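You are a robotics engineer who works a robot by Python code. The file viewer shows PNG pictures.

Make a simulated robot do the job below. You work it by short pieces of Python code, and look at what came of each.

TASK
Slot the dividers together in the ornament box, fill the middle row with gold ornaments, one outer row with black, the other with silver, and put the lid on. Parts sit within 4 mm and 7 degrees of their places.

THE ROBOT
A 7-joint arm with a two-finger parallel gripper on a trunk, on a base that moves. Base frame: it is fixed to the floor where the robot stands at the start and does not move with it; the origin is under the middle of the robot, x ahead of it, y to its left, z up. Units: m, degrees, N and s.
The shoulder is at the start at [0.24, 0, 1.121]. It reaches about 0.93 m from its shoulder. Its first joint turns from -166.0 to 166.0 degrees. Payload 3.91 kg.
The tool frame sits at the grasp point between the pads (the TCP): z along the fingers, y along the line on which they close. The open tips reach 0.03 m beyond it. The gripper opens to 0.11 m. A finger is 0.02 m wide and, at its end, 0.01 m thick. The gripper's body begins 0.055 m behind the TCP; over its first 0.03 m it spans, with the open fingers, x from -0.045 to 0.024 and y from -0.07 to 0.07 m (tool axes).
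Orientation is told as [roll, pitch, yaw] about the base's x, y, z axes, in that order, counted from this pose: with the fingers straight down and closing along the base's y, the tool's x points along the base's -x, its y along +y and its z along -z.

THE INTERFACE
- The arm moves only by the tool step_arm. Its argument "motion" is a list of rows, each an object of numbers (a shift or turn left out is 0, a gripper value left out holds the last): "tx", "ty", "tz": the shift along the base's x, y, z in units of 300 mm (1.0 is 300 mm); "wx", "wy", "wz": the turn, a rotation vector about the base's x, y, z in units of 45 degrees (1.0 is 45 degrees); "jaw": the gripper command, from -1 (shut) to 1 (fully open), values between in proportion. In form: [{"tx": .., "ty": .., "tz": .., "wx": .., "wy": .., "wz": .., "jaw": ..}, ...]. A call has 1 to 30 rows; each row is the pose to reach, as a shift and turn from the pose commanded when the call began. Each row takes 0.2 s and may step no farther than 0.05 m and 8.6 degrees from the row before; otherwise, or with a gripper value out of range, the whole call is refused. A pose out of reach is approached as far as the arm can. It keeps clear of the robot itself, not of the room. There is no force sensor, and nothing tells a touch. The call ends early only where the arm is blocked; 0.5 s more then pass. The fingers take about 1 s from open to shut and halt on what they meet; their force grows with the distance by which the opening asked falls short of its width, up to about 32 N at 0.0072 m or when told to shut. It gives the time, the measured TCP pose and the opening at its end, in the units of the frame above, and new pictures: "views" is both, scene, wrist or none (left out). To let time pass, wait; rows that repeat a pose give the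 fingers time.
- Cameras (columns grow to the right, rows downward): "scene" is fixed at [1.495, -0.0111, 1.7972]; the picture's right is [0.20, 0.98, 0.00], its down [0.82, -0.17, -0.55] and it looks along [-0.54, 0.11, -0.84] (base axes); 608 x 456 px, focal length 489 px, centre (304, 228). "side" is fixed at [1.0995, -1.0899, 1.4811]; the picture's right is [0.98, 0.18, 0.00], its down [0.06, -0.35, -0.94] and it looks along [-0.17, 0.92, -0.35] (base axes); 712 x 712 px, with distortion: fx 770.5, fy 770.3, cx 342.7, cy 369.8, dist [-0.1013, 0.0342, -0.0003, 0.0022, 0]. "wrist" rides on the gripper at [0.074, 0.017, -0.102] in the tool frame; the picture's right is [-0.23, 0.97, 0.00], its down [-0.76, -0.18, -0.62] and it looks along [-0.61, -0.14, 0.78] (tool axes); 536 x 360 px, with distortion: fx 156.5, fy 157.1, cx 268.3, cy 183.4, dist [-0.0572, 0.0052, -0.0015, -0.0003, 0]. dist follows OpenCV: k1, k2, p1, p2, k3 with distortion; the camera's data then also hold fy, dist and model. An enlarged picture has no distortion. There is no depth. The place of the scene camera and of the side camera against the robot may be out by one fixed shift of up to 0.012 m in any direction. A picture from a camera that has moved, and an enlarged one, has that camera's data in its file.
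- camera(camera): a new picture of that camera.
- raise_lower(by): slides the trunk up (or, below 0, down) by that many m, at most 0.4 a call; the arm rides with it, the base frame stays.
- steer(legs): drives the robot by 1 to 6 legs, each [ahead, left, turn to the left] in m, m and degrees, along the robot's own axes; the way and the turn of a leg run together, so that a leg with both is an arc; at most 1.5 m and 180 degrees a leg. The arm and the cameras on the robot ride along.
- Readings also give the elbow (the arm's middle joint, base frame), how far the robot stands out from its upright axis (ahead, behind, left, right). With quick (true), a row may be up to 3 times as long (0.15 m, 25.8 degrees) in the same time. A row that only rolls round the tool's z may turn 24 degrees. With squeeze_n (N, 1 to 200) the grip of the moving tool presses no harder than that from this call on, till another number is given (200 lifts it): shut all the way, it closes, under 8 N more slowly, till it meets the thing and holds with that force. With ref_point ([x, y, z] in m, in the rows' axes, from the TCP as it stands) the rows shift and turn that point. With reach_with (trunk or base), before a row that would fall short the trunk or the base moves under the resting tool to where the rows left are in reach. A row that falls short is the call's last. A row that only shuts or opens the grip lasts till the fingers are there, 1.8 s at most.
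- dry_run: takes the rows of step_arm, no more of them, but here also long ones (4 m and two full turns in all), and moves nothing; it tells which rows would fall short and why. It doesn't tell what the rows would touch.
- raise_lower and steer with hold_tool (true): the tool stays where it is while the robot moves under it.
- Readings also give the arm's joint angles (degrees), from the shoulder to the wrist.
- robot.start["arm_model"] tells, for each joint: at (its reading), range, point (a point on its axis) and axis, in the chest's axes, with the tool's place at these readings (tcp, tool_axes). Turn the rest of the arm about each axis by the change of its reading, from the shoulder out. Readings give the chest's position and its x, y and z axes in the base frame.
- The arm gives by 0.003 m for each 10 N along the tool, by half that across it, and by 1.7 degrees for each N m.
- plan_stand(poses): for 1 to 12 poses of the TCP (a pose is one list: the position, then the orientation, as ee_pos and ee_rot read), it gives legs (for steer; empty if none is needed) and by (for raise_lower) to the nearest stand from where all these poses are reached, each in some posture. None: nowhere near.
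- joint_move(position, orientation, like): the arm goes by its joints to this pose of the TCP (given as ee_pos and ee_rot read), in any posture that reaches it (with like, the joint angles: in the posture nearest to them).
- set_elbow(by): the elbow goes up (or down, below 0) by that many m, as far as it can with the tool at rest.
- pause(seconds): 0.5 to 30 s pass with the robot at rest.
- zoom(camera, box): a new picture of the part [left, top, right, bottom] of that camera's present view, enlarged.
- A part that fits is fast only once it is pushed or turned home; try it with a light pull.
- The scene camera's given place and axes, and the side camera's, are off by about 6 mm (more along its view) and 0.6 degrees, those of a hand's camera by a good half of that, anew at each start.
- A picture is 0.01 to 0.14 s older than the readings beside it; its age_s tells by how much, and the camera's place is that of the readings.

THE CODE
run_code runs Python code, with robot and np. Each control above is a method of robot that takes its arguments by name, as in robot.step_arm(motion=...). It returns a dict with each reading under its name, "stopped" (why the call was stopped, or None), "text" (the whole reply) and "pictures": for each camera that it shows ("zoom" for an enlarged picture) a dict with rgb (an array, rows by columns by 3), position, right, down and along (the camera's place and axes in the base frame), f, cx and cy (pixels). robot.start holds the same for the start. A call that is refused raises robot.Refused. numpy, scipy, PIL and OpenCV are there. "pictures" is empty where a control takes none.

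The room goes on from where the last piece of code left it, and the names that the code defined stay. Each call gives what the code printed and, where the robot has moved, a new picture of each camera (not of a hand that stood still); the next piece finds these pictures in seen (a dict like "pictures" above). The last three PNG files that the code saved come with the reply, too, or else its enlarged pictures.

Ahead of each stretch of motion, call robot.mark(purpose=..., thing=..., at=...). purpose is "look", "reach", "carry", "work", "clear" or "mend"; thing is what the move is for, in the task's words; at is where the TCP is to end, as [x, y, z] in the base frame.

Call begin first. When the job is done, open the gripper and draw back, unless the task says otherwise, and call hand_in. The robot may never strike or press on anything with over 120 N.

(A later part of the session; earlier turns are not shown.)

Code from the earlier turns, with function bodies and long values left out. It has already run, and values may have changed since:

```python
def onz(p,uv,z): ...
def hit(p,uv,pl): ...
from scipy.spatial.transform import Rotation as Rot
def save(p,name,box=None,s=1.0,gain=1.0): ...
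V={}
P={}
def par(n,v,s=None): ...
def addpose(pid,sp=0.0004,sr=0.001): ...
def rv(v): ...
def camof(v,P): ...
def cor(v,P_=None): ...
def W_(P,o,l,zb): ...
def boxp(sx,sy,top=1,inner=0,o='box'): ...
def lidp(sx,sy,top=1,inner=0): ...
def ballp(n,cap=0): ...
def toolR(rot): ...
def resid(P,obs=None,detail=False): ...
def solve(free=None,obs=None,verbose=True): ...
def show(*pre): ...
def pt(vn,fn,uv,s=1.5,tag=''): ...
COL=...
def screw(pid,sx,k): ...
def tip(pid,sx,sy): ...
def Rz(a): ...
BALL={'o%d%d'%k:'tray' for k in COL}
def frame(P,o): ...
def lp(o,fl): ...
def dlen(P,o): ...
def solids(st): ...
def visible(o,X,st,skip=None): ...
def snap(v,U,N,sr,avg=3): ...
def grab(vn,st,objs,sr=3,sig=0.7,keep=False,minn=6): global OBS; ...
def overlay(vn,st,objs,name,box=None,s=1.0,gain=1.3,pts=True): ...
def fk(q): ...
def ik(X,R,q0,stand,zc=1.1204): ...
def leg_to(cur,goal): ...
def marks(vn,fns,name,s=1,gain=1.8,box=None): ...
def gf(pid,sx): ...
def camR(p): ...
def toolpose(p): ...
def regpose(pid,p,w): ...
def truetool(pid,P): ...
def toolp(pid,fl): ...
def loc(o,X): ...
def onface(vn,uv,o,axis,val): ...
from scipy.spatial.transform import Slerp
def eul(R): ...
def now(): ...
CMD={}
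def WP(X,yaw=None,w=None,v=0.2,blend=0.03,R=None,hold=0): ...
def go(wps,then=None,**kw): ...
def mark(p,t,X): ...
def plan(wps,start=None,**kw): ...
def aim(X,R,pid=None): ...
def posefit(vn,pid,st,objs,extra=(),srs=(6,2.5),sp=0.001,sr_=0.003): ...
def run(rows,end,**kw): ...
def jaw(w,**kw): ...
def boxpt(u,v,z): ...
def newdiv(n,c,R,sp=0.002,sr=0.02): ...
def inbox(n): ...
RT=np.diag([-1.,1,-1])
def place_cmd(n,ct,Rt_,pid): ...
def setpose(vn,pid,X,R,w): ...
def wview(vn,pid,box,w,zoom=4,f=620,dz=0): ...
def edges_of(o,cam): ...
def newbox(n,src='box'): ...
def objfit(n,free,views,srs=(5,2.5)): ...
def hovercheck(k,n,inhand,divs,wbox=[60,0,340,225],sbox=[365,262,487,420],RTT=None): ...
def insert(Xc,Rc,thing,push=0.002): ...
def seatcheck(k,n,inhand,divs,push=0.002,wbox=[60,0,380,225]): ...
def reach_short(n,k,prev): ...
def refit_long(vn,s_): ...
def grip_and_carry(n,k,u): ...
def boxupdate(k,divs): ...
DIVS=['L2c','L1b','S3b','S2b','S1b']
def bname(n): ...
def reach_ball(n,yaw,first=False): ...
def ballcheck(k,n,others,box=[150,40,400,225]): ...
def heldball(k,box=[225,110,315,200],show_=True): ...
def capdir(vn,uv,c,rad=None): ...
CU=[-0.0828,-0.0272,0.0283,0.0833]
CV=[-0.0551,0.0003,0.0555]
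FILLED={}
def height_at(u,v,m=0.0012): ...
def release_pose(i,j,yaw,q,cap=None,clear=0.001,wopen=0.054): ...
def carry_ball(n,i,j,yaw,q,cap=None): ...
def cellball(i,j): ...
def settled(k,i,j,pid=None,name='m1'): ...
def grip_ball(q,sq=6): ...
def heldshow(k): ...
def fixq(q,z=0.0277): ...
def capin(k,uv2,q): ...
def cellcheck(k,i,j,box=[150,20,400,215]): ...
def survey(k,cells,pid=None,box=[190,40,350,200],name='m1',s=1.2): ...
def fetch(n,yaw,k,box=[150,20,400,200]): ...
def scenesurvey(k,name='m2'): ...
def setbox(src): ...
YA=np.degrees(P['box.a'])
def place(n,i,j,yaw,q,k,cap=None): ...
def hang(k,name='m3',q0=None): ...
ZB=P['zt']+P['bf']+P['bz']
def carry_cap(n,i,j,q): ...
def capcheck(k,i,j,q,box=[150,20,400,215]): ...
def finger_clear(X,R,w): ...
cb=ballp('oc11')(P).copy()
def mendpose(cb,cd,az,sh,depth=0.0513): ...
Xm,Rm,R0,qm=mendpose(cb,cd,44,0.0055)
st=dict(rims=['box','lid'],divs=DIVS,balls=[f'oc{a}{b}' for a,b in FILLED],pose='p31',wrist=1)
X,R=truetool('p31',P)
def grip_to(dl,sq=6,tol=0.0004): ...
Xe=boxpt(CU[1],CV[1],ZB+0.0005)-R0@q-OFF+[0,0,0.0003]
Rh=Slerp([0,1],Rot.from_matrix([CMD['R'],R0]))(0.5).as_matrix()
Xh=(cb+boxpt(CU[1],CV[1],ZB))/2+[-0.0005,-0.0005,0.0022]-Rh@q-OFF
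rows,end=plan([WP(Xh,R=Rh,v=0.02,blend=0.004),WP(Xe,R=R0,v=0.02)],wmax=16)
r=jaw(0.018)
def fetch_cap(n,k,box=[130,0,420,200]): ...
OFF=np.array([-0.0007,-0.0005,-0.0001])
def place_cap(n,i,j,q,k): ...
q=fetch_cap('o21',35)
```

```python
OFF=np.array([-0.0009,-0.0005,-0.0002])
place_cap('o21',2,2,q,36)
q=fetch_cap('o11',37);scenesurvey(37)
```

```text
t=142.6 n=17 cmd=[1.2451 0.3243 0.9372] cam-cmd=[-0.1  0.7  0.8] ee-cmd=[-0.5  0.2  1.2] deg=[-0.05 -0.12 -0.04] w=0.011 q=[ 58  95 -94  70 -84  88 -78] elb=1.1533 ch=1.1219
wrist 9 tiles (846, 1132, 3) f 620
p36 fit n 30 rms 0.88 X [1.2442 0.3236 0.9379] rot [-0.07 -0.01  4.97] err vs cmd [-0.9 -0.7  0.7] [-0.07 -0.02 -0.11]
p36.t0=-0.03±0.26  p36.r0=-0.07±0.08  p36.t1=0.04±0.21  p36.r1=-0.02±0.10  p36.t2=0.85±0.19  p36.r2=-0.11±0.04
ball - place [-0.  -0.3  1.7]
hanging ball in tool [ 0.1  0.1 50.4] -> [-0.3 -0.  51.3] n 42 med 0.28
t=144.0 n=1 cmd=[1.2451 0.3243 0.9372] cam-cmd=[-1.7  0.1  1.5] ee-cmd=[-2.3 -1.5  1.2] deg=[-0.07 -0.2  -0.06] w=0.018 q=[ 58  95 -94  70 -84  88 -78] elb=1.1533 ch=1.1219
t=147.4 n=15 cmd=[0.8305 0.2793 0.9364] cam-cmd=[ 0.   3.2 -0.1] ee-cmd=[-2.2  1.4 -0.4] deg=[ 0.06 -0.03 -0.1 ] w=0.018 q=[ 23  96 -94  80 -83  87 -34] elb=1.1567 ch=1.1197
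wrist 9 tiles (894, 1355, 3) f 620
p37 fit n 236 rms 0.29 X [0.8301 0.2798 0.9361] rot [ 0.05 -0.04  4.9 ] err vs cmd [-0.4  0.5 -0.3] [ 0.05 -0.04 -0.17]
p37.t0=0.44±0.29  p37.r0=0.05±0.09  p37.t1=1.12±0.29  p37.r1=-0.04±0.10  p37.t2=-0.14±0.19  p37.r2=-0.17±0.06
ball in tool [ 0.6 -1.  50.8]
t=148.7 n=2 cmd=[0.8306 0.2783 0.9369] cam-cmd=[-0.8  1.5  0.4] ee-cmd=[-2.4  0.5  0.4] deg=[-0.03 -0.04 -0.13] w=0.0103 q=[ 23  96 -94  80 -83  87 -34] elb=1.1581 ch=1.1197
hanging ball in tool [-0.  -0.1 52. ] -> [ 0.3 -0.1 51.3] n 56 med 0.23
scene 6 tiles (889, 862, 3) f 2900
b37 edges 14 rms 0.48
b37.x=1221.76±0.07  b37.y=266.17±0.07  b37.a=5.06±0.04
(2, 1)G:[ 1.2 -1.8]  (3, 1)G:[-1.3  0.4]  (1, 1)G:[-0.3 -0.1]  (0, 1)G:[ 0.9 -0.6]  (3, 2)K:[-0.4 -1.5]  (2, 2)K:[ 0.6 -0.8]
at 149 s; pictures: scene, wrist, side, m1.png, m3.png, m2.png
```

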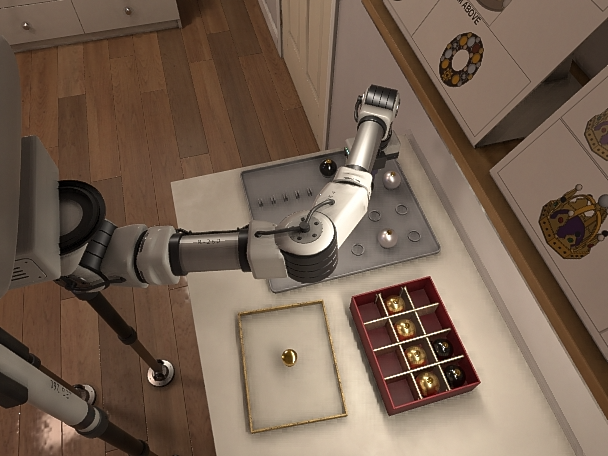

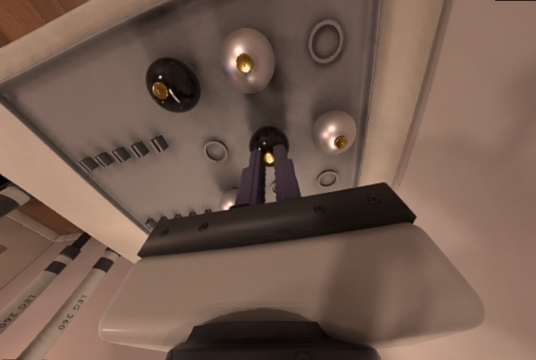

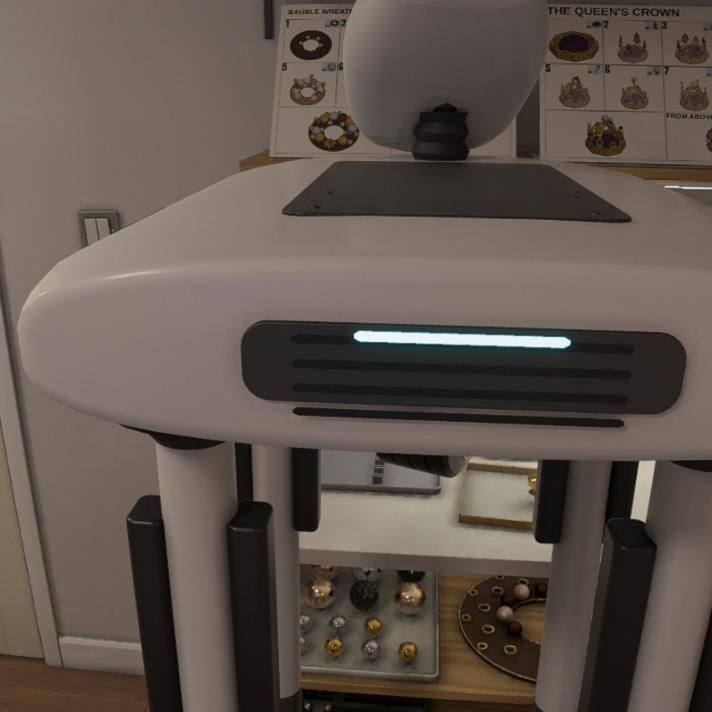

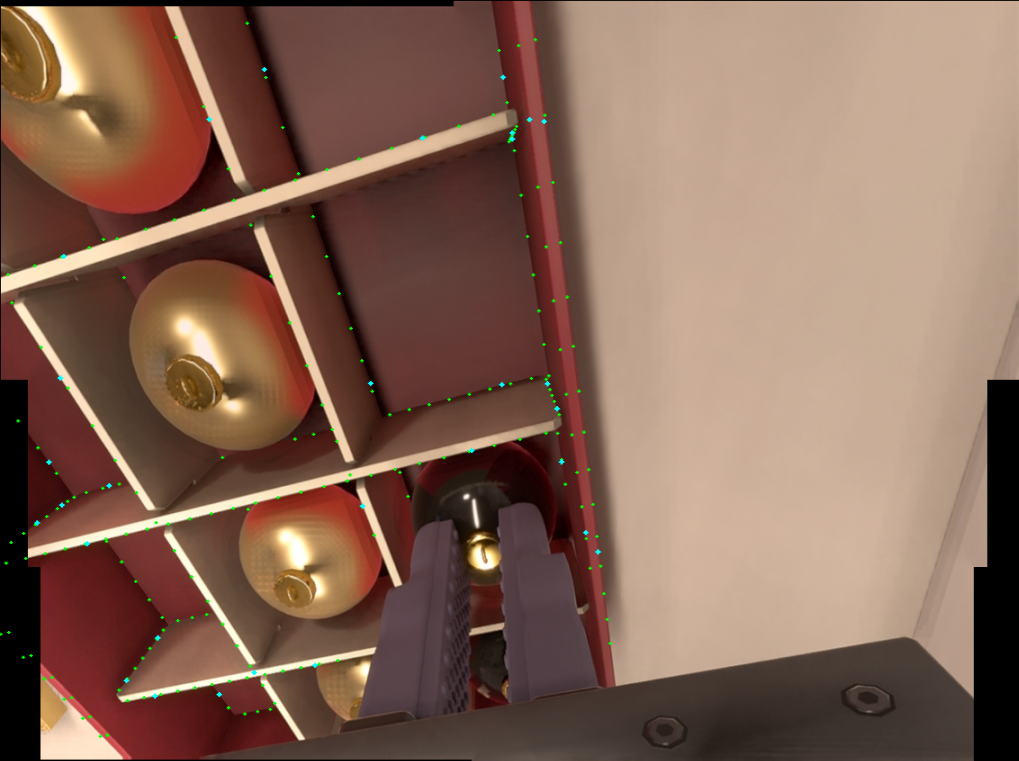

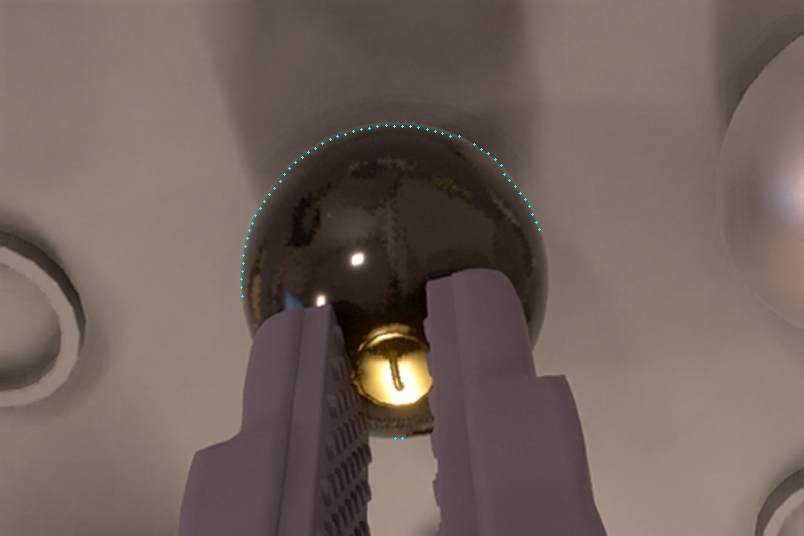

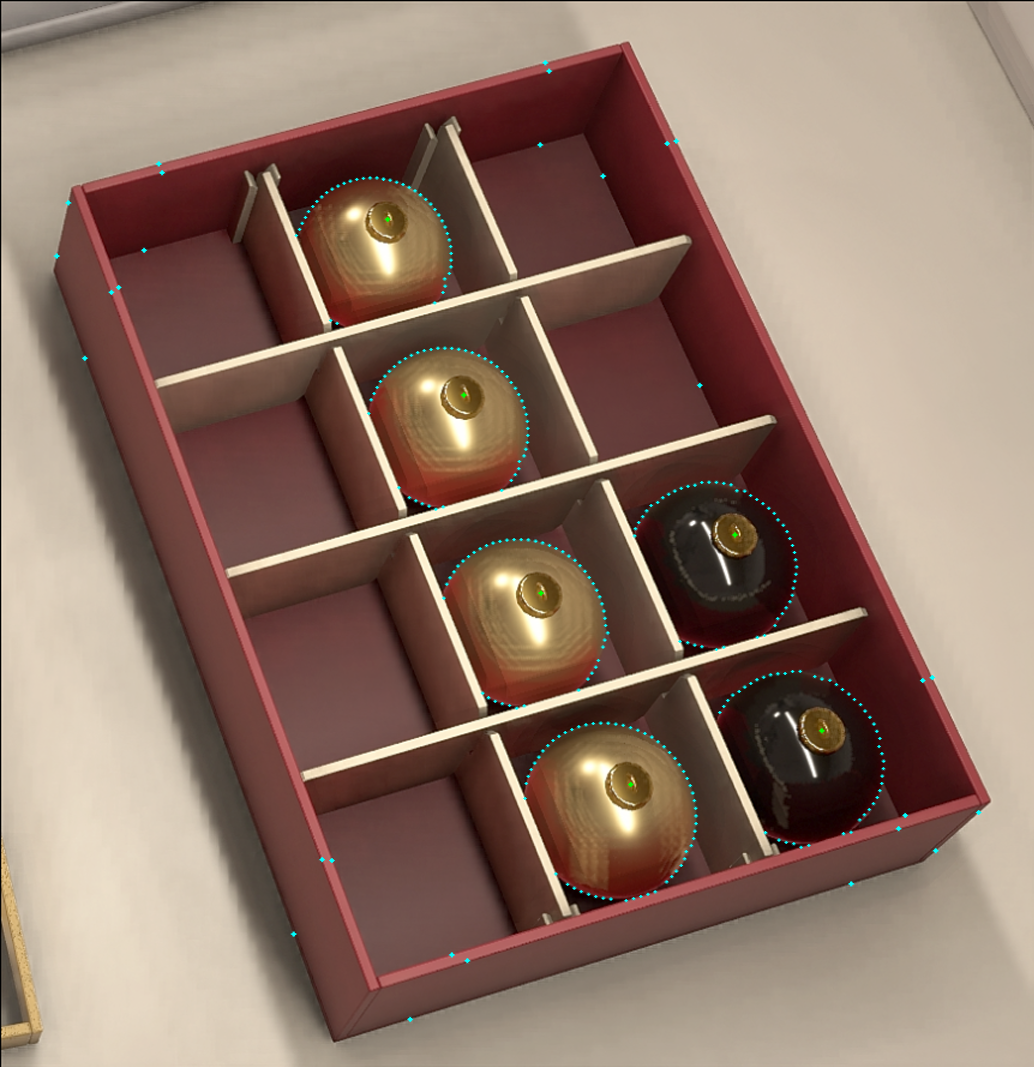

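```python
_overlay=overlay
def overlay(vn,st,objs,name,**kw):
    if name in SHOW: _overlay(vn,st,objs,name,**kw)
SHOW={'m2'}
def fetch_cap(n,k,box=[130,0,420,200]):
    g=ballp(n)(P)+[0,0,0.0513];mark('reach',bname(n),g);gc=g-np.array([-0.0008,0.0,-0.0001])
    go([WP(np.r_[CMD['X'][:2],0.982],v=0.12,blend=0.02),WP(np.r_[gc[:2],0.982],YA,v=0.23,blend=0.022),WP(gc,v=0.07)])
    wview(f'w{k}',f'p{k}',box,CMD['w'])
    st=dict(rims=['box'],divs=[],balls=list(BALL),pose=f'p{k}',wrist=1)
    posefit(f'w{k}',f'p{k}',st,list(BALL),srs=(10,4,2.5),sp=0.0007,sr_=0.002)
    X,R=truetool(f'p{k}',P);q=R.T@(ballp(n)(P)-X);print('ball in tool',(q*1e3).round(1))
    dl=q-[0,0,0.0513];assert np.abs(dl).max()<0.0025
    dl=np.where(np.abs(dl)<[0.002,0.001,0.0006],0,dl)
    r=grip_to(dl);assert 0.0095<r['gripper_width']<0.0125
    q0=np.array([q[0]-dl[0],0,q[2]-dl[2]]);qq=hang(k,None,q0);assert np.abs(qq-q0).max()<0.0015
    return qq
place_cap('o11',1,2,q,38)
q=fetch_cap('o00',39,box=[190,20,460,200])
place_cap('o00',0,2,q,40)
q=fetch_cap('o31',41);scenesurvey(41)
```

```text
t=152.6 n=18 cmd=[1.1907 0.3195 0.9372] cam-cmd=[-1.   0.2 -0.5] ee-cmd=[-1.8 -1.6  0.5] deg=[-0.02 -0.1  -0.11] w=0.0104 q=[ 56  95 -93  76 -84  88 -70] elb=1.1493 ch=1.1198
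wrist 9 tiles (846, 1132, 3) f 620
p38 fit n 34 rms 1.17 X [1.1903 0.3189 0.9359] rot [-0.11 -0.04  4.93] err vs cmd [-0.4 -0.6 -1.3] [-0.11 -0.05 -0.14]
p38.t0=0.44±0.21  p38.r0=-0.11±0.08  p38.t1=0.29±0.21  p38.r1=-0.05±0.08  p38.t2=-1.20±0.20  p38.r2=-0.14±0.04
ball - place [ 0.5 -0.2 -0.3]
hanging ball in tool [ 0.8  0.  50.8] -> [ 0.6 -0.  51.3] n 39 med 0.18
t=154.2 n=1 cmd=[1.1907 0.3195 0.9372] cam-cmd=[-1.2  0.3 -0.5] ee-cmd=[-2.1 -1.5  0.5] deg=[-0.01 -0.11 -0.11] w=0.0193 q=[ 56  95 -93  76 -84  88 -70] elb=1.1493 ch=1.1197
t=157.7 n=15 cmd=[0.7602 0.2048 0.9367] cam-cmd=[-1.   2.5  0.5] ee-cmd=[-1.2 -0.2  0.5] deg=[ 0.03 -0.17 -0.18] w=0.0185 q=[ 18  97 -94  89 -82  86 -20] elb=1.1613 ch=1.1207
wrist 9 tiles (823, 1236, 3) f 620
p39 fit n 123 rms 0.34 X [0.7599 0.2058 0.9373] rot [ 0.18 -0.1   4.9 ] err vs cmd [-0.3  1.   0.7] [ 0.19 -0.08 -0.18]
p39.t0=0.52±0.29  p39.r0=0.19±0.09  p39.t1=1.37±0.31  p39.r1=-0.08±0.10  p39.t2=0.80±0.34  p39.r2=-0.18±0.07
ball in tool [ 0.7 -1.1 52.1]
t=159.4 n=2 cmd=[0.7603 0.2037 0.9359] cam-cmd=[-1.8  1.7  1.9] ee-cmd=[-1.4  0.3  1.6] deg=[ 0.15 -0.02 -0.12] w=0.011 q=[ 18  97 -94  89 -83  86 -19] elb=1.1649 ch=1.1207
hanging ball in tool [-0.1  0.2 51.3] -> [-0.1  0.2 51.3] n 58 med 0.25
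t=163.7 n=19 cmd=[1.1351 0.3142 0.9372] cam-cmd=[-0.5 -2.2  1. ] ee-cmd=[-1.9 -2.  -0.9] deg=[ 0.06  0.06 -0.16] w=0.011 q=[ 54  95 -92  81 -85  89 -63] elb=1.1493 ch=1.1197
wrist 9 tiles (846, 1132, 3) f 620
p40 fit n 16 rms 0.72 X [1.1347 0.3129 0.9362] rot [-0.09  0.11  4.79] err vs cmd [-0.4 -1.3 -1. ] [-0.1   0.1  -0.28]
p40.t0=0.73±0.27  p40.r0=-0.10±0.11  p40.t1=-0.28±0.35  p40.r1=0.10±0.11  p40.t2=-0.73±0.33  p40.r2=-0.28±0.07
ball - place [ 0.3 -0.9 -0. ]
hanging ball in tool [ 0.6  0.3 50.5] -> [ 0.3  0.2 51.3] n 28 med 0.28
t=164.4 n=1 cmd=[1.1351 0.3142 0.9372] cam-cmd=[-0.5 -2.2  1. ] ee-cmd=[-1.9 -2.  -0.9] deg=[ 0.06  0.06 -0.15] w=0.018 q=[ 54  95 -92  81 -85  89 -63] elb=1.1493 ch=1.1197
t=166.6 n=9 cmd=[0.9818 0.291  0.9367] cam-cmd=[-0.8  0.8  1.4] ee-cmd=[-1.8 -0.6  0.5] deg=[ 0.14 -0.04 -0.17] w=0.018 q=[ 41  96 -93  87 -84  88 -45] elb=1.1549 ch=1.1197
wrist 9 tiles (894, 1355, 3) f 620
p41 fit n 95 rms 0.34 X [0.9808 0.2912 0.9362] rot [ 0.09 -0.03  4.92] err vs cmd [-1.   0.1 -0.4] [ 0.09 -0.02 -0.16]
p41.t0=-0.15±0.32  p41.r0=0.09±0.10  p41.t1=0.66±0.32  p41.r1=-0.02±0.10  p41.t2=-0.22±0.32  p41.r2=-0.16±0.08
ball in tool [-0.2 -0.2 51. ]
t=168.4 n=1 cmd=[0.9818 0.291  0.9367] cam-cmd=[-1.3  0.4  0.4] ee-cmd=[-2.6 -0.2  0.1] deg=[ 0.24  0.01 -0.17] w=0.0109 q=[ 42  96 -93  87 -84  88 -45] elb=1.1549 ch=1.1197
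hanging ball in tool [ 0.1  0.1 50.8] -> [-0.1  0.1 51. ] n 53 med 0.13
scene 6 tiles (889, 862, 3) f 2900
b41 edges 13 rms 0.53
b41.x=1221.76±0.07  b41.y=266.16±0.08  b41.a=5.07±0.04
(2, 1)G:[ 1.2 -1.8]  (3, 1)G:[-1.3  0.4]  (1, 1)G:[-0.3 -0.1]  (0, 1)G:[ 1.  -0.5]  (3, 2)K:[-0.4 -1.4]  (2, 2)K:[ 0.6 -0.8]  (1, 2)K:[ 0.2 -0.5]  (0, 2)K:[ 0.6 -1.1]
at 168 s; pictures: scene, wrist, side, m2.png
```

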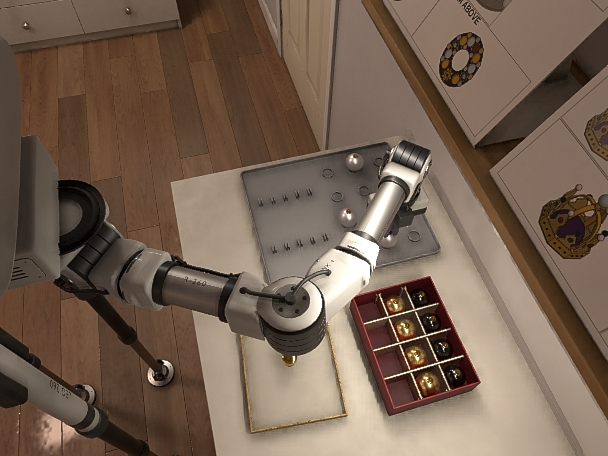

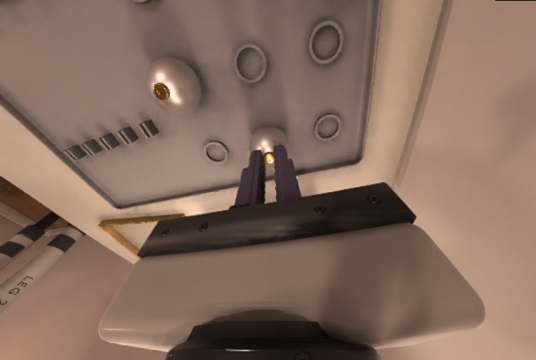

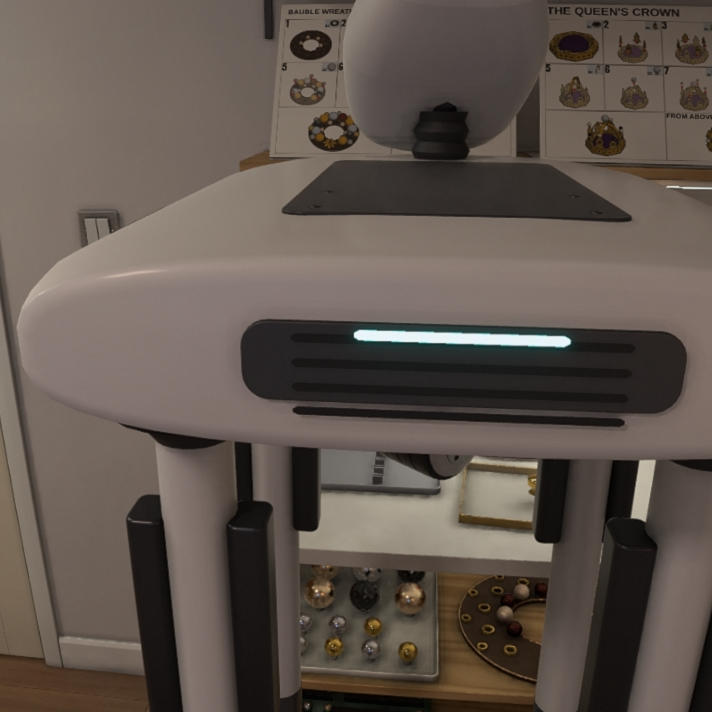

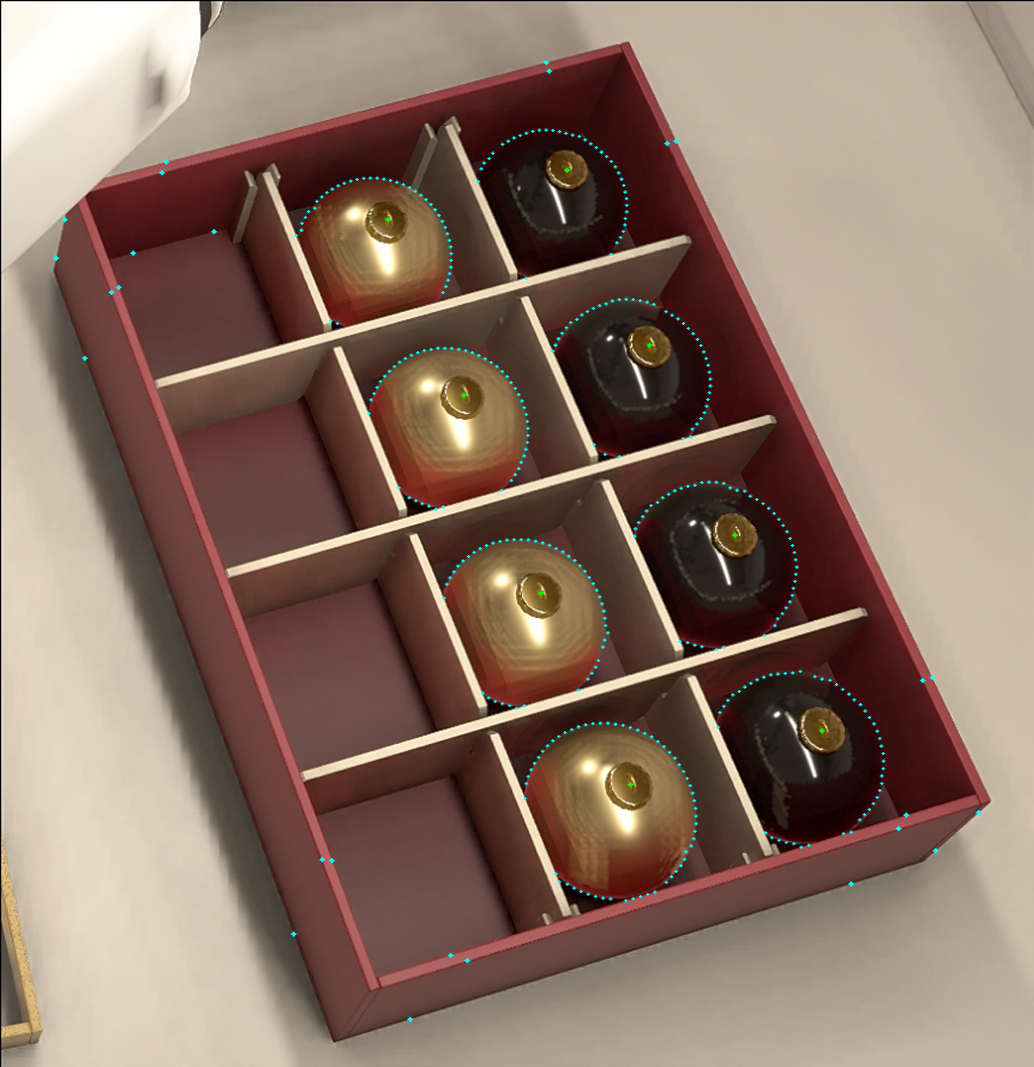

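```python
OFF=np.array([-0.0008,-0.0009,-0.0004])
place_cap('o31',3,0,q,42)
q=fetch_cap('o20',43,box=[200,0,480,200])
place_cap('o20',2,0,q,44)
q=fetch_cap('o12',45,box=[100,20,340,200]);_=hang(45,'m3',q)
```

```text
t=172.3 n=17 cmd=[1.3103 0.2193 0.9371] cam-cmd=[-2.8 -0.7  1.4] ee-cmd=[-2.3 -0.7 -0.1] deg=[-0.3   0.06 -0.02] w=0.0109 q=[ 78  94 -90  90 -86  90 -78] elb=1.1426 ch=1.1202
wrist 9 tiles (846, 1132, 3) f 620
p42 fit n 36 rms 0.84 X [1.3082 0.2193 0.9366] rot [-0.22 -0.07  4.96] err vs cmd [-2.1 -0.1 -0.5] [-0.21 -0.08 -0.12]
p42.t0=-1.38±0.22  p42.r0=-0.21±0.05  p42.t1=1.37±0.15  p42.r1=-0.08±0.08  p42.t2=-0.27±0.10  p42.r2=-0.12±0.03
ball - place [-1.1  0.8  0.7]
hanging ball in tool [ 0.2  0.1 50.4] -> [-0.1  0.  51. ] n 31 med 0.19
t=173.6 n=1 cmd=[1.3103 0.2193 0.9371] cam-cmd=[-2.8 -0.7  1.4] ee-cmd=[-2.3 -0.7 -0.1] deg=[-0.29  0.06 -0.02] w=0.0178 q=[ 78  94 -90  90 -86  90 -78] elb=1.1426 ch=1.1202
t=176.8 n=14 cmd=[0.9116 0.2173 0.9367] cam-cmd=[-1.2 -0.4 -0.3] ee-cmd=[-1.1 -0.9  0.9] deg=[-0.3   0.09 -0.23] w=0.0178 q=[ 40  96 -92 101 -84  87 -29] elb=1.1584 ch=1.1215
wrist 9 tiles (934, 1314, 3) f 620
p43 fit n 80 rms 0.25 X [0.9116 0.2167 0.936 ] rot [ 0.01 -0.04  5.09] err vs cmd [-0.  -0.5 -0.7] [ 0.02 -0.04  0.02]
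p43.t0=0.68±0.32  p43.r0=0.02±0.10  p43.t1=0.31±0.33  p43.r1=-0.04±0.10  p43.t2=-0.35±0.29  p43.r2=0.02±0.07
ball in tool [ 0.8  0.6 50.7]
t=178.7 n=1 cmd=[0.9116 0.2173 0.9367] cam-cmd=[-0.2  0.4  1.5] ee-cmd=[-1.5  0.   2.1] deg=[ 0.08  0.04 -0.19] w=0.0105 q=[ 40  96 -92 101 -84  87 -29] elb=1.1597 ch=1.1216
hanging ball in tool [ 1.   0.4 51. ] -> [ 1.2  0.4 50.7] n 56 med 0.1
t=182.6 n=18 cmd=[1.2565 0.2142 0.9368] cam-cmd=[-0.7 -1.8 -0.4] ee-cmd=[-2.1 -1.7  0.1] deg=[-0.01  0.11 -0.16] w=0.0107 q=[ 76  93 -90  97 -87  90 -69] elb=1.1382 ch=1.12
wrist 9 tiles (846, 1132, 3) f 620
p44 fit n 36 rms 0.8 X [1.255  0.2125 0.9362] rot [-0.05  0.04  4.86] err vs cmd [-1.5 -1.7 -0.7] [-0.05  0.03 -0.21]
p44.t0=-0.57±0.19  p44.r0=-0.05±0.05  p44.t1=-0.44±0.15  p44.r1=0.03±0.07  p44.t2=-0.23±0.10  p44.r2=-0.21±0.03
ball - place [-0.8 -0.8  0.5]
hanging ball in tool [ 1.1  0.4 50.8] -> [ 1.1  0.4 50.7] n 39 med 0.38
t=183.9 n=1 cmd=[1.2565 0.2142 0.9368] cam-cmd=[-0.7 -1.6 -0.3] ee-cmd=[-2.1 -1.6  0.2] deg=[ 0.01  0.09 -0.15] w=0.019 q=[ 76  93 -90  97 -87  90 -69] elb=1.1382 ch=1.12
t=187.3 n=15 cmd=[0.8249 0.3463 0.9367] cam-cmd=[-0.4  0.3  0.3] ee-cmd=[-2.3 -0.  -0.4] deg=[ 0.06  0.1  -0.11] w=0.019 q=[ 14  94 -93  59 -86  89 -46] elb=1.1412 ch=1.1211
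wrist 6 tiles (804, 1091, 3) f 620
p45 fit n 96 rms 0.28 X [0.825  0.3459 0.9362] rot [ 0.08 -0.1   4.92] err vs cmd [ 0.  -0.4 -0.4] [ 0.09 -0.09 -0.15]
p45.t0=0.71±0.32  p45.r0=0.09±0.10  p45.t1=0.50±0.32  p45.r1=-0.09±0.10  p45.t2=-0.13±0.32  p45.r2=-0.15±0.08
ball in tool [ 0.9  0.4 51. ]
t=188.7 n=1 cmd=[0.8249 0.3463 0.9367] cam-cmd=[0.9 0.1 0.7] ee-cmd=[-2.2  0.2  0. ] deg=[ 0.23  0.13 -0.23] w=0.011 q=[ 15  94 -93  59 -86  89 -46] elb=1.1408 ch=1.1211
hanging ball in tool [ 1.3  0.1 51.3] -> [ 1.4  0.1 51. ] n 48 med 0.14
hanging ball in tool [ 1.2  0.1 51.4] -> [ 1.4  0.1 51. ] n 50 med 0.12
at 189 s; pictures: scene, wrist, side, m3.png
```

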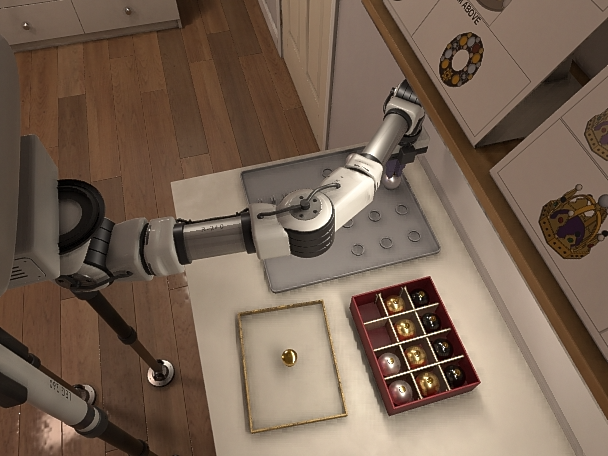

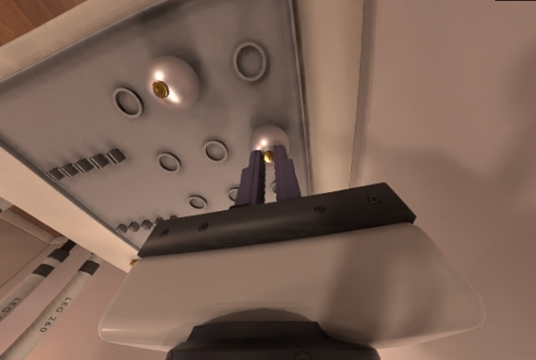

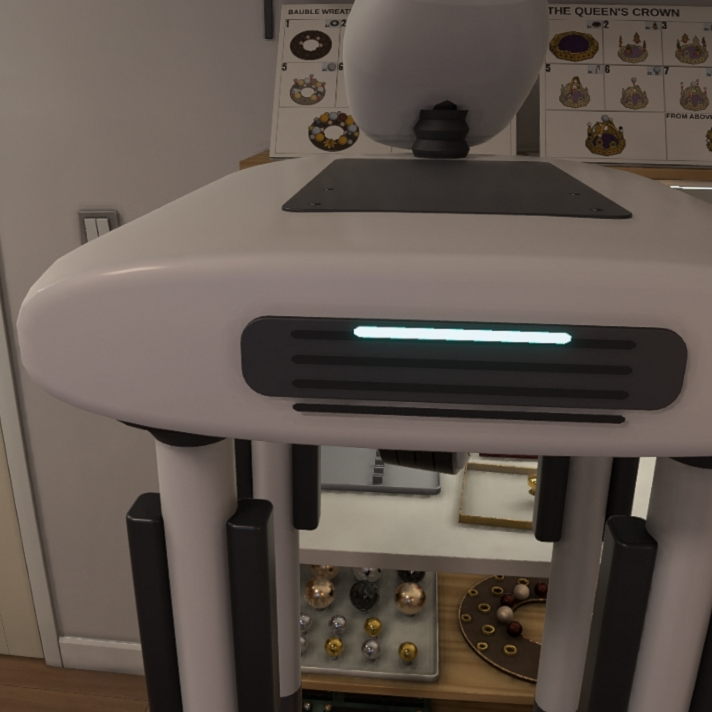

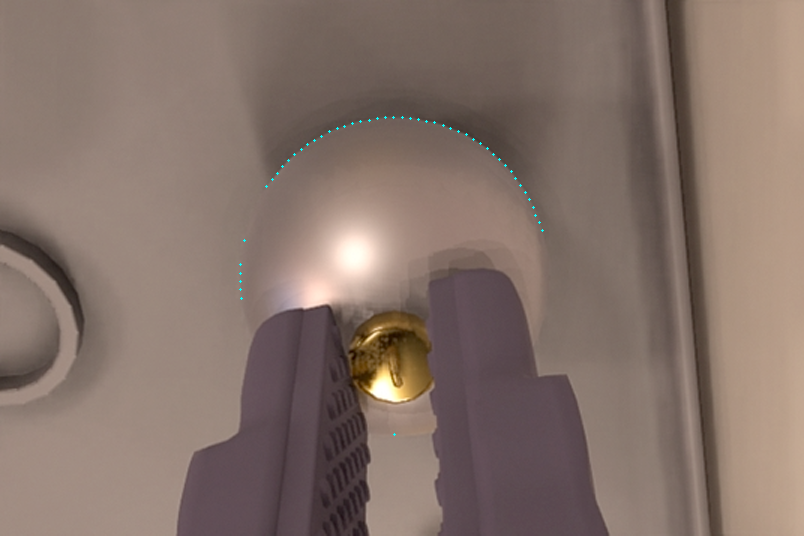

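```python
place_cap('o12',1,0,q,46)
q=fetch_cap('o01',47,box=[200,95,334,185]);_=hang(47,'m3',q);scenesurvey(47)
```

```text
t=192.9 n=19 cmd=[1.2016 0.2096 0.9371] cam-cmd=[0.4 1.  1.1] ee-cmd=[-0.3 -0.4 -0.1] deg=[-0.12 -0.19 -0.13] w=0.011 q=[ 73  92 -89 102 -88  91 -61] elb=1.1412 ch=1.1203
wrist 9 tiles (846, 1132, 3) f 620
p46 fit n 34 rms 0.87 X [1.2007 0.2098 0.9365] rot [-0.25 -0.15  4.93] err vs cmd [-0.9  0.2 -0.6] [-0.24 -0.17 -0.14]
p46.t0=-0.38±0.17  p46.r0=-0.24±0.06  p46.t1=1.71±0.18  p46.r1=-0.17±0.07  p46.t2=-0.50±0.11  p46.r2=-0.14±0.03
ball - place [0.1 0.9 0.6]
hanging ball in tool [ 1.4  0.2 50.6] -> [ 1.2  0.1 51. ] n 43 med 0.17
t=193.5 n=1 cmd=[1.2016 0.2096 0.9371] cam-cmd=[-0.2  1.2  2. ] ee-cmd=[-1.6  0.3  1.1] deg=[-0.17 -0.25 -0.05] w=0.0179 q=[ 73  92 -89 102 -87  91 -61] elb=1.1412 ch=1.1203
t=196.9 n=15 cmd=[0.7548 0.2726 0.9367] cam-cmd=[-2.1 -0.4 -0.9] ee-cmd=[-2.2 -1.2  0.4] deg=[-0.18 -0.27 -0.14] w=0.0179 q=[ 12  94 -92  72 -86  90 -31] elb=1.1431 ch=1.1214
wrist 1 tiles (367, 546, 3) f 620
p47 fit n 38 rms 0.17 X [0.7539 0.2719 0.9359] rot [0.02 0.01 5.08] err vs cmd [-0.9 -0.7 -0.7] [0.02 0.02 0.01]
p47.t0=-0.07±0.36  p47.r0=0.02±0.11  p47.t1=0.19±0.34  p47.r1=0.02±0.10  p47.t2=-0.29±0.53  p47.r2=0.01±0.11
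ball in tool [-0.2  0.6 50.7]
t=198.4 n=2 cmd=[0.7548 0.2726 0.9373] cam-cmd=[-2.1  0.1  0.5] ee-cmd=[-1.9 -0.8 -0.7] deg=[-0.11 -0.16 -0.15] w=0.0104 q=[ 12  94 -92  72 -86  90 -31] elb=1.1456 ch=1.1213
hanging ball in tool [-0.1  0.2 51.2] -> [-0.1  0.2 51.3] n 57 med 0.13
hanging ball in tool [-0.1  0.2 51.2] -> [-0.1  0.2 51.3] n 57 med 0.11
scene 6 tiles (889, 862, 3) f 2900
b47 edges 13 rms 0.39
b47.x=1221.74±0.07  b47.y=266.17±0.08  b47.a=5.06±0.04
(2, 1)G:[ 1.2 -1.8]  (3, 1)G:[-1.3  0.4]  (1, 1)G:[-0.3 -0.1]  (0, 1)G:[ 0.9 -0.6]  (3, 2)K:[-0.4 -1.4]  (2, 2)K:[ 0.6 -0.8]  (1, 2)K:[ 0.2 -0.5]  (0, 2)K:[ 0.7 -1.1]  (3, 0)S:[-0.5  0.6]  (2, 0)S:[ 0.4 -0.4]  (1, 0)S:[0.7 0.9]
at 198 s; pictures: scene, wrist, side, m3.png, m2.png
```

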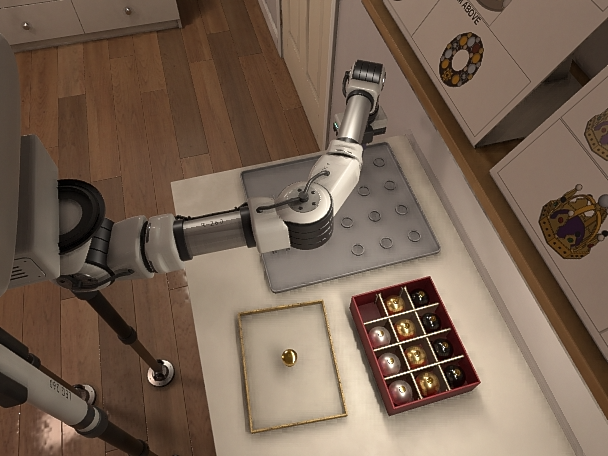

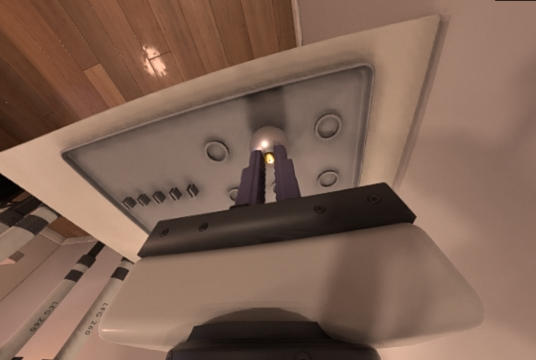

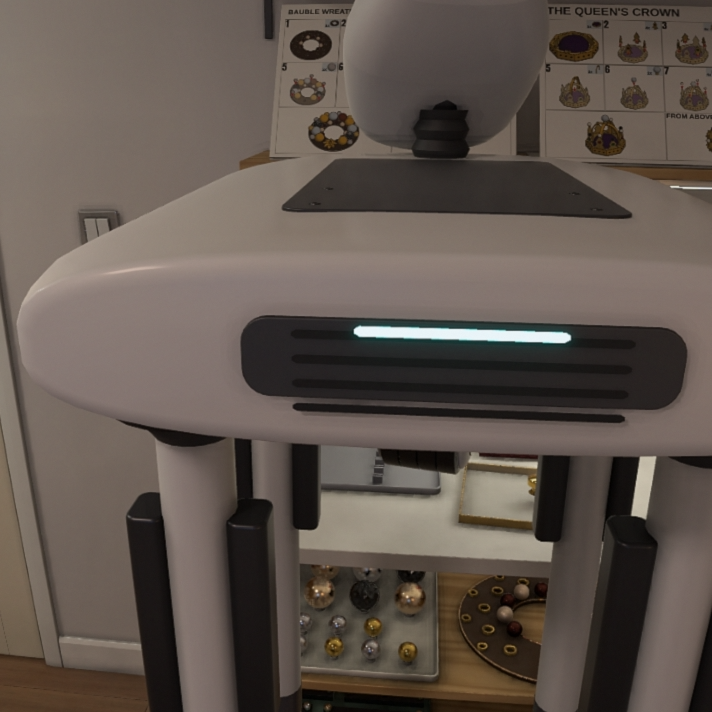

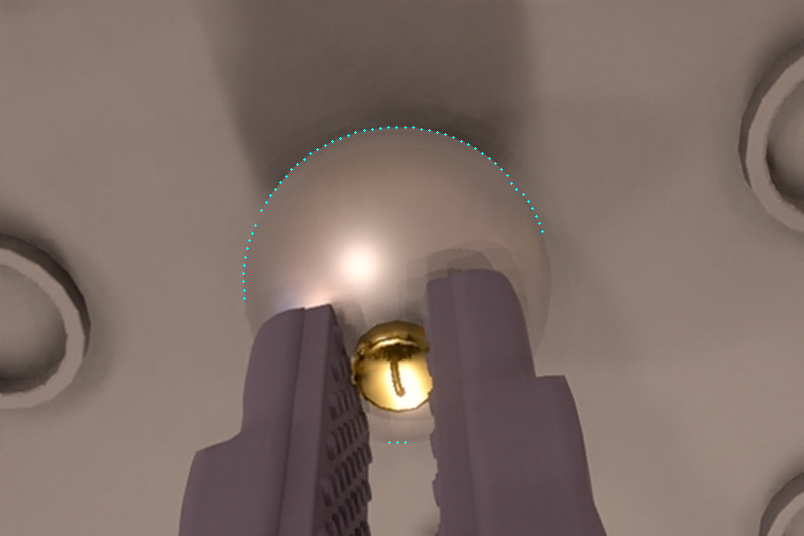

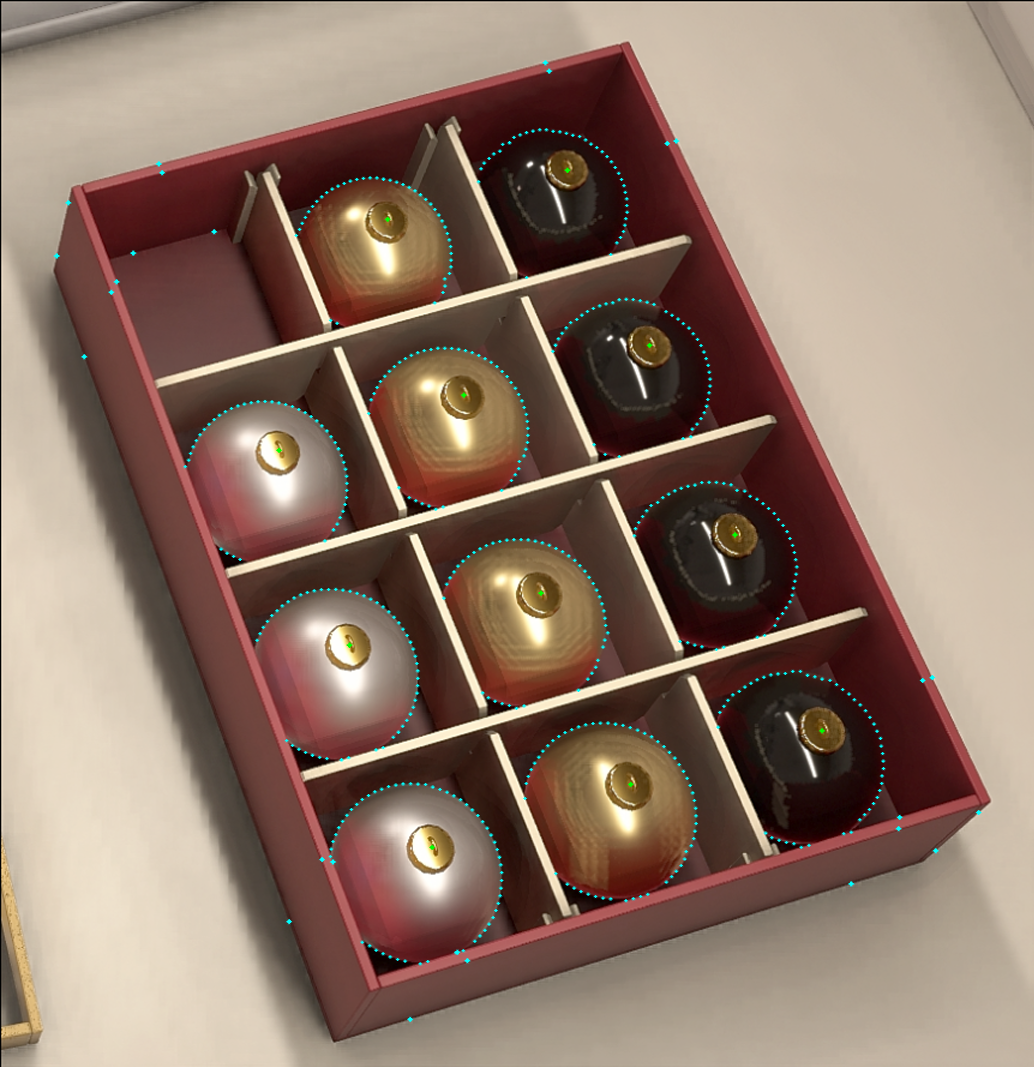

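```python
place_cap('o01',0,0,q,48)
w=cor(V['sd0']);c=frame(P,'lid')[0];nrm=(c-w['position'])*[1,1,0];nrm/=np.linalg.norm(nrm)
for nm,uv in(('head L top',(465,640)),('head R top',(579,645)),('head L bot',(464,666)),('head R bot',(578,671)),('base L',(469,711)),('base R',(560,716)),('neck L',(490,697))):
    print(nm,(loc('lid',hit(w,(uv[0]+1300,uv[1]),(c,nrm)))*1e3).round(1))
for nm,uv,rr in(('front top',(522,661),0.016),('front bottom',(521,690),0.016)): print(nm,(loc('lid',hit(w,(uv[0]+1300,uv[1]),(c-nrm*rr,nrm)))*1e3).round(1))
print('knob top',(loc('lid',onz(cor(V['sc0']),(367,1375),P['zt']+0.037))*1e3).round(1))
for nm,uv in(('rim top',(59,843)),('rim bottom',(57,889))): print(nm,(onface('sd0',(uv[0]+1300,uv[1]),'lid',1,-P['lW'])).round(1))
```

```text
t=202.6 n=19 cmd=[1.1448 0.2045 0.9374] cam-cmd=[-0.5  0.7  0.5] ee-cmd=[-2.8 -1.3  1.5] deg=[-0.11 -0.21 -0.11] w=0.0104 q=[ 69  91 -88 106 -88  91 -53] elb=1.1357 ch=1.1232
wrist 9 tiles (846, 1132, 3) f 620
p48 fit n 26 rms 1.47 X [1.1437 0.2037 0.9372] rot [-0.18  0.    4.93] err vs cmd [-1.1 -0.8 -0.2] [-0.18 -0.01 -0.15]
p48.t0=-0.27±0.24  p48.r0=-0.18±0.08  p48.t1=0.63±0.30  p48.r1=-0.01±0.10  p48.t2=0.13±0.19  p48.r2=-0.15±0.04
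ball - place [-0.3 -0.   1. ]
hanging ball in tool [-0.1  0.2 50.9] -> [-0.3  0.2 51.3] n 32 med 0.27
t=203.2 n=1 cmd=[1.1448 0.2045 0.9374] cam-cmd=[-0.4  0.8  0.4] ee-cmd=[-2.7 -1.2  1.5] deg=[-0.1  -0.21 -0.11] w=0.0188 q=[ 69  91 -88 106 -88  91 -53] elb=1.1357 ch=1.1232
head L top [-14.7   1.2  35.6]
head R top [14.7 -1.2 38.6]
head L bot [-14.3   1.1  27.7]
head R bot [15.2 -1.2 30.8]
base L [-11.9   0.9  14.3]
base R [11.8 -0.9 16.6]
neck L [-6.8  0.5 19.4]
front top [ -0.7 -16.   40.1]
front bottom [ -0.2 -16.   31.5]
knob top [-1.  0. 37.]
rim top [-116.4  -88.7   13.7]
rim bottom [-116.1  -88.7    0.1]
at 203 s; pictures: scene, wrist, side, 851_zoom.png, 852_zoom.png, 853_zoom.png
```

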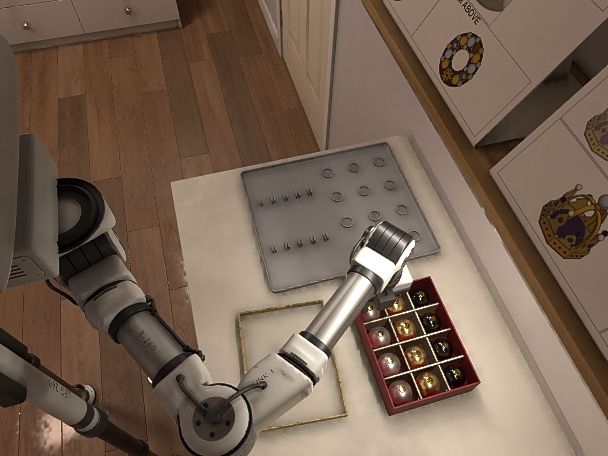

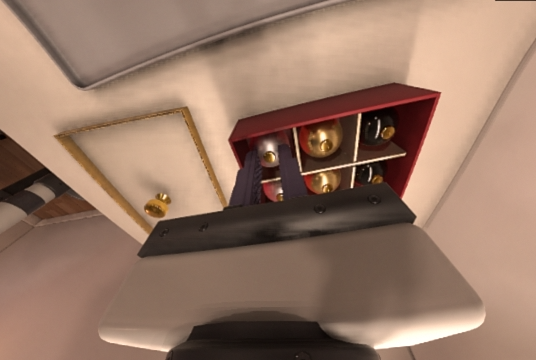

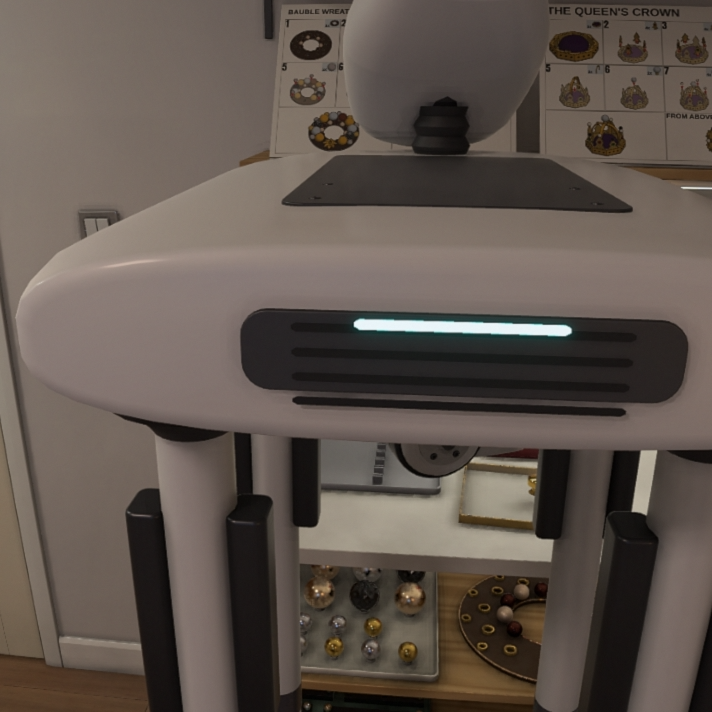

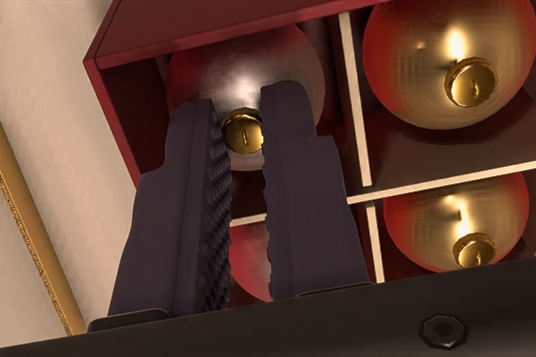

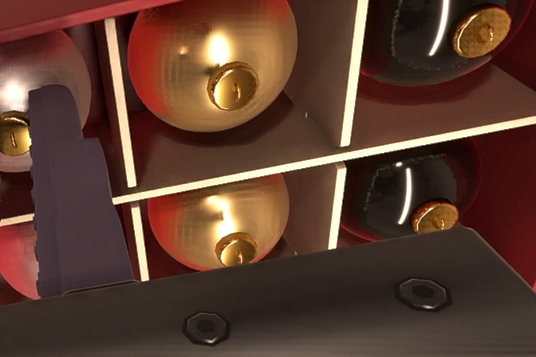

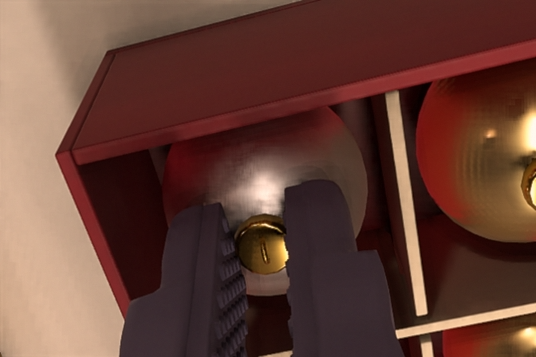

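```python
g=np.array([P['lid.x'],P['lid.y'],P['zt']+0.051]);yl=np.degrees(P['lid.a']);gc=g-np.array([-0.001,-0.0005,-0.0003])
wps=[WP(np.r_[CMD['X'][:2],0.978],v=0.12,blend=0.02),WP(np.r_[gc[:2],0.978],yl,w=0.048,v=0.2,blend=0.03),WP(gc,v=0.08)]
print(robot.dry_run(motion=plan(wps)[0])['text'])
mark('reach','lid',g);r=go(wps,squeeze_n=200)
wview('w49','p49',[40,0,500,225],0.048)
st=dict(rims=['box','lid'],divs=DIVS,balls=[],pose='p49',wrist=1)
posefit('w49','p49',st,['box','lid'],srs=(8,4,2.5))
X,R=truetool('p49',P);c,Rl=frame(P,'lid');print('lid in tool',R.T@(c-X)*1e3,np.degrees(Rot.from_matrix(RT@R.T@Rl).as_rotvec()))
_overlay('w49',st,['box','lid'],'m1',s=0.6);scenesurvey(49)
```

```text
every row is in reach
t=206.2 n=11 cmd=[1.2098 0.0303 0.9106] cam-cmd=[-0.9  2.3 18.3] ee-cmd=[-1.6  1.5 19.1] deg=[-2.46  0.15  0.  ] w=0.0474 q=[ 98  91 -87 133 -86  93 -49] elb=1.1239 ch=1.1151
!! stopped in row 11: the arm was blocked; the commanded pose is now the measured one ['stopped in row 11: the arm was blocked; the commanded pose is now the measured one']
Traceback (most recent call last):
  File "code76", line 5, in <module>
    mark('reach','lid',g);r=go(wps,squeeze_n=200)
                            ~~^^^^^^^^^^^^^^^^^^^
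  File "code22", line 52, in go
    return run(rows,end,**kw)
  File "code26", line 10, in run
    if r['stopped']: raise RuntimeError('stopped')
                     ^^^^^^^^^^^^^^^^^^^^^^^^^^^^^
RuntimeError: stopped
at 206 s; pictures: scene, wrist, side
```

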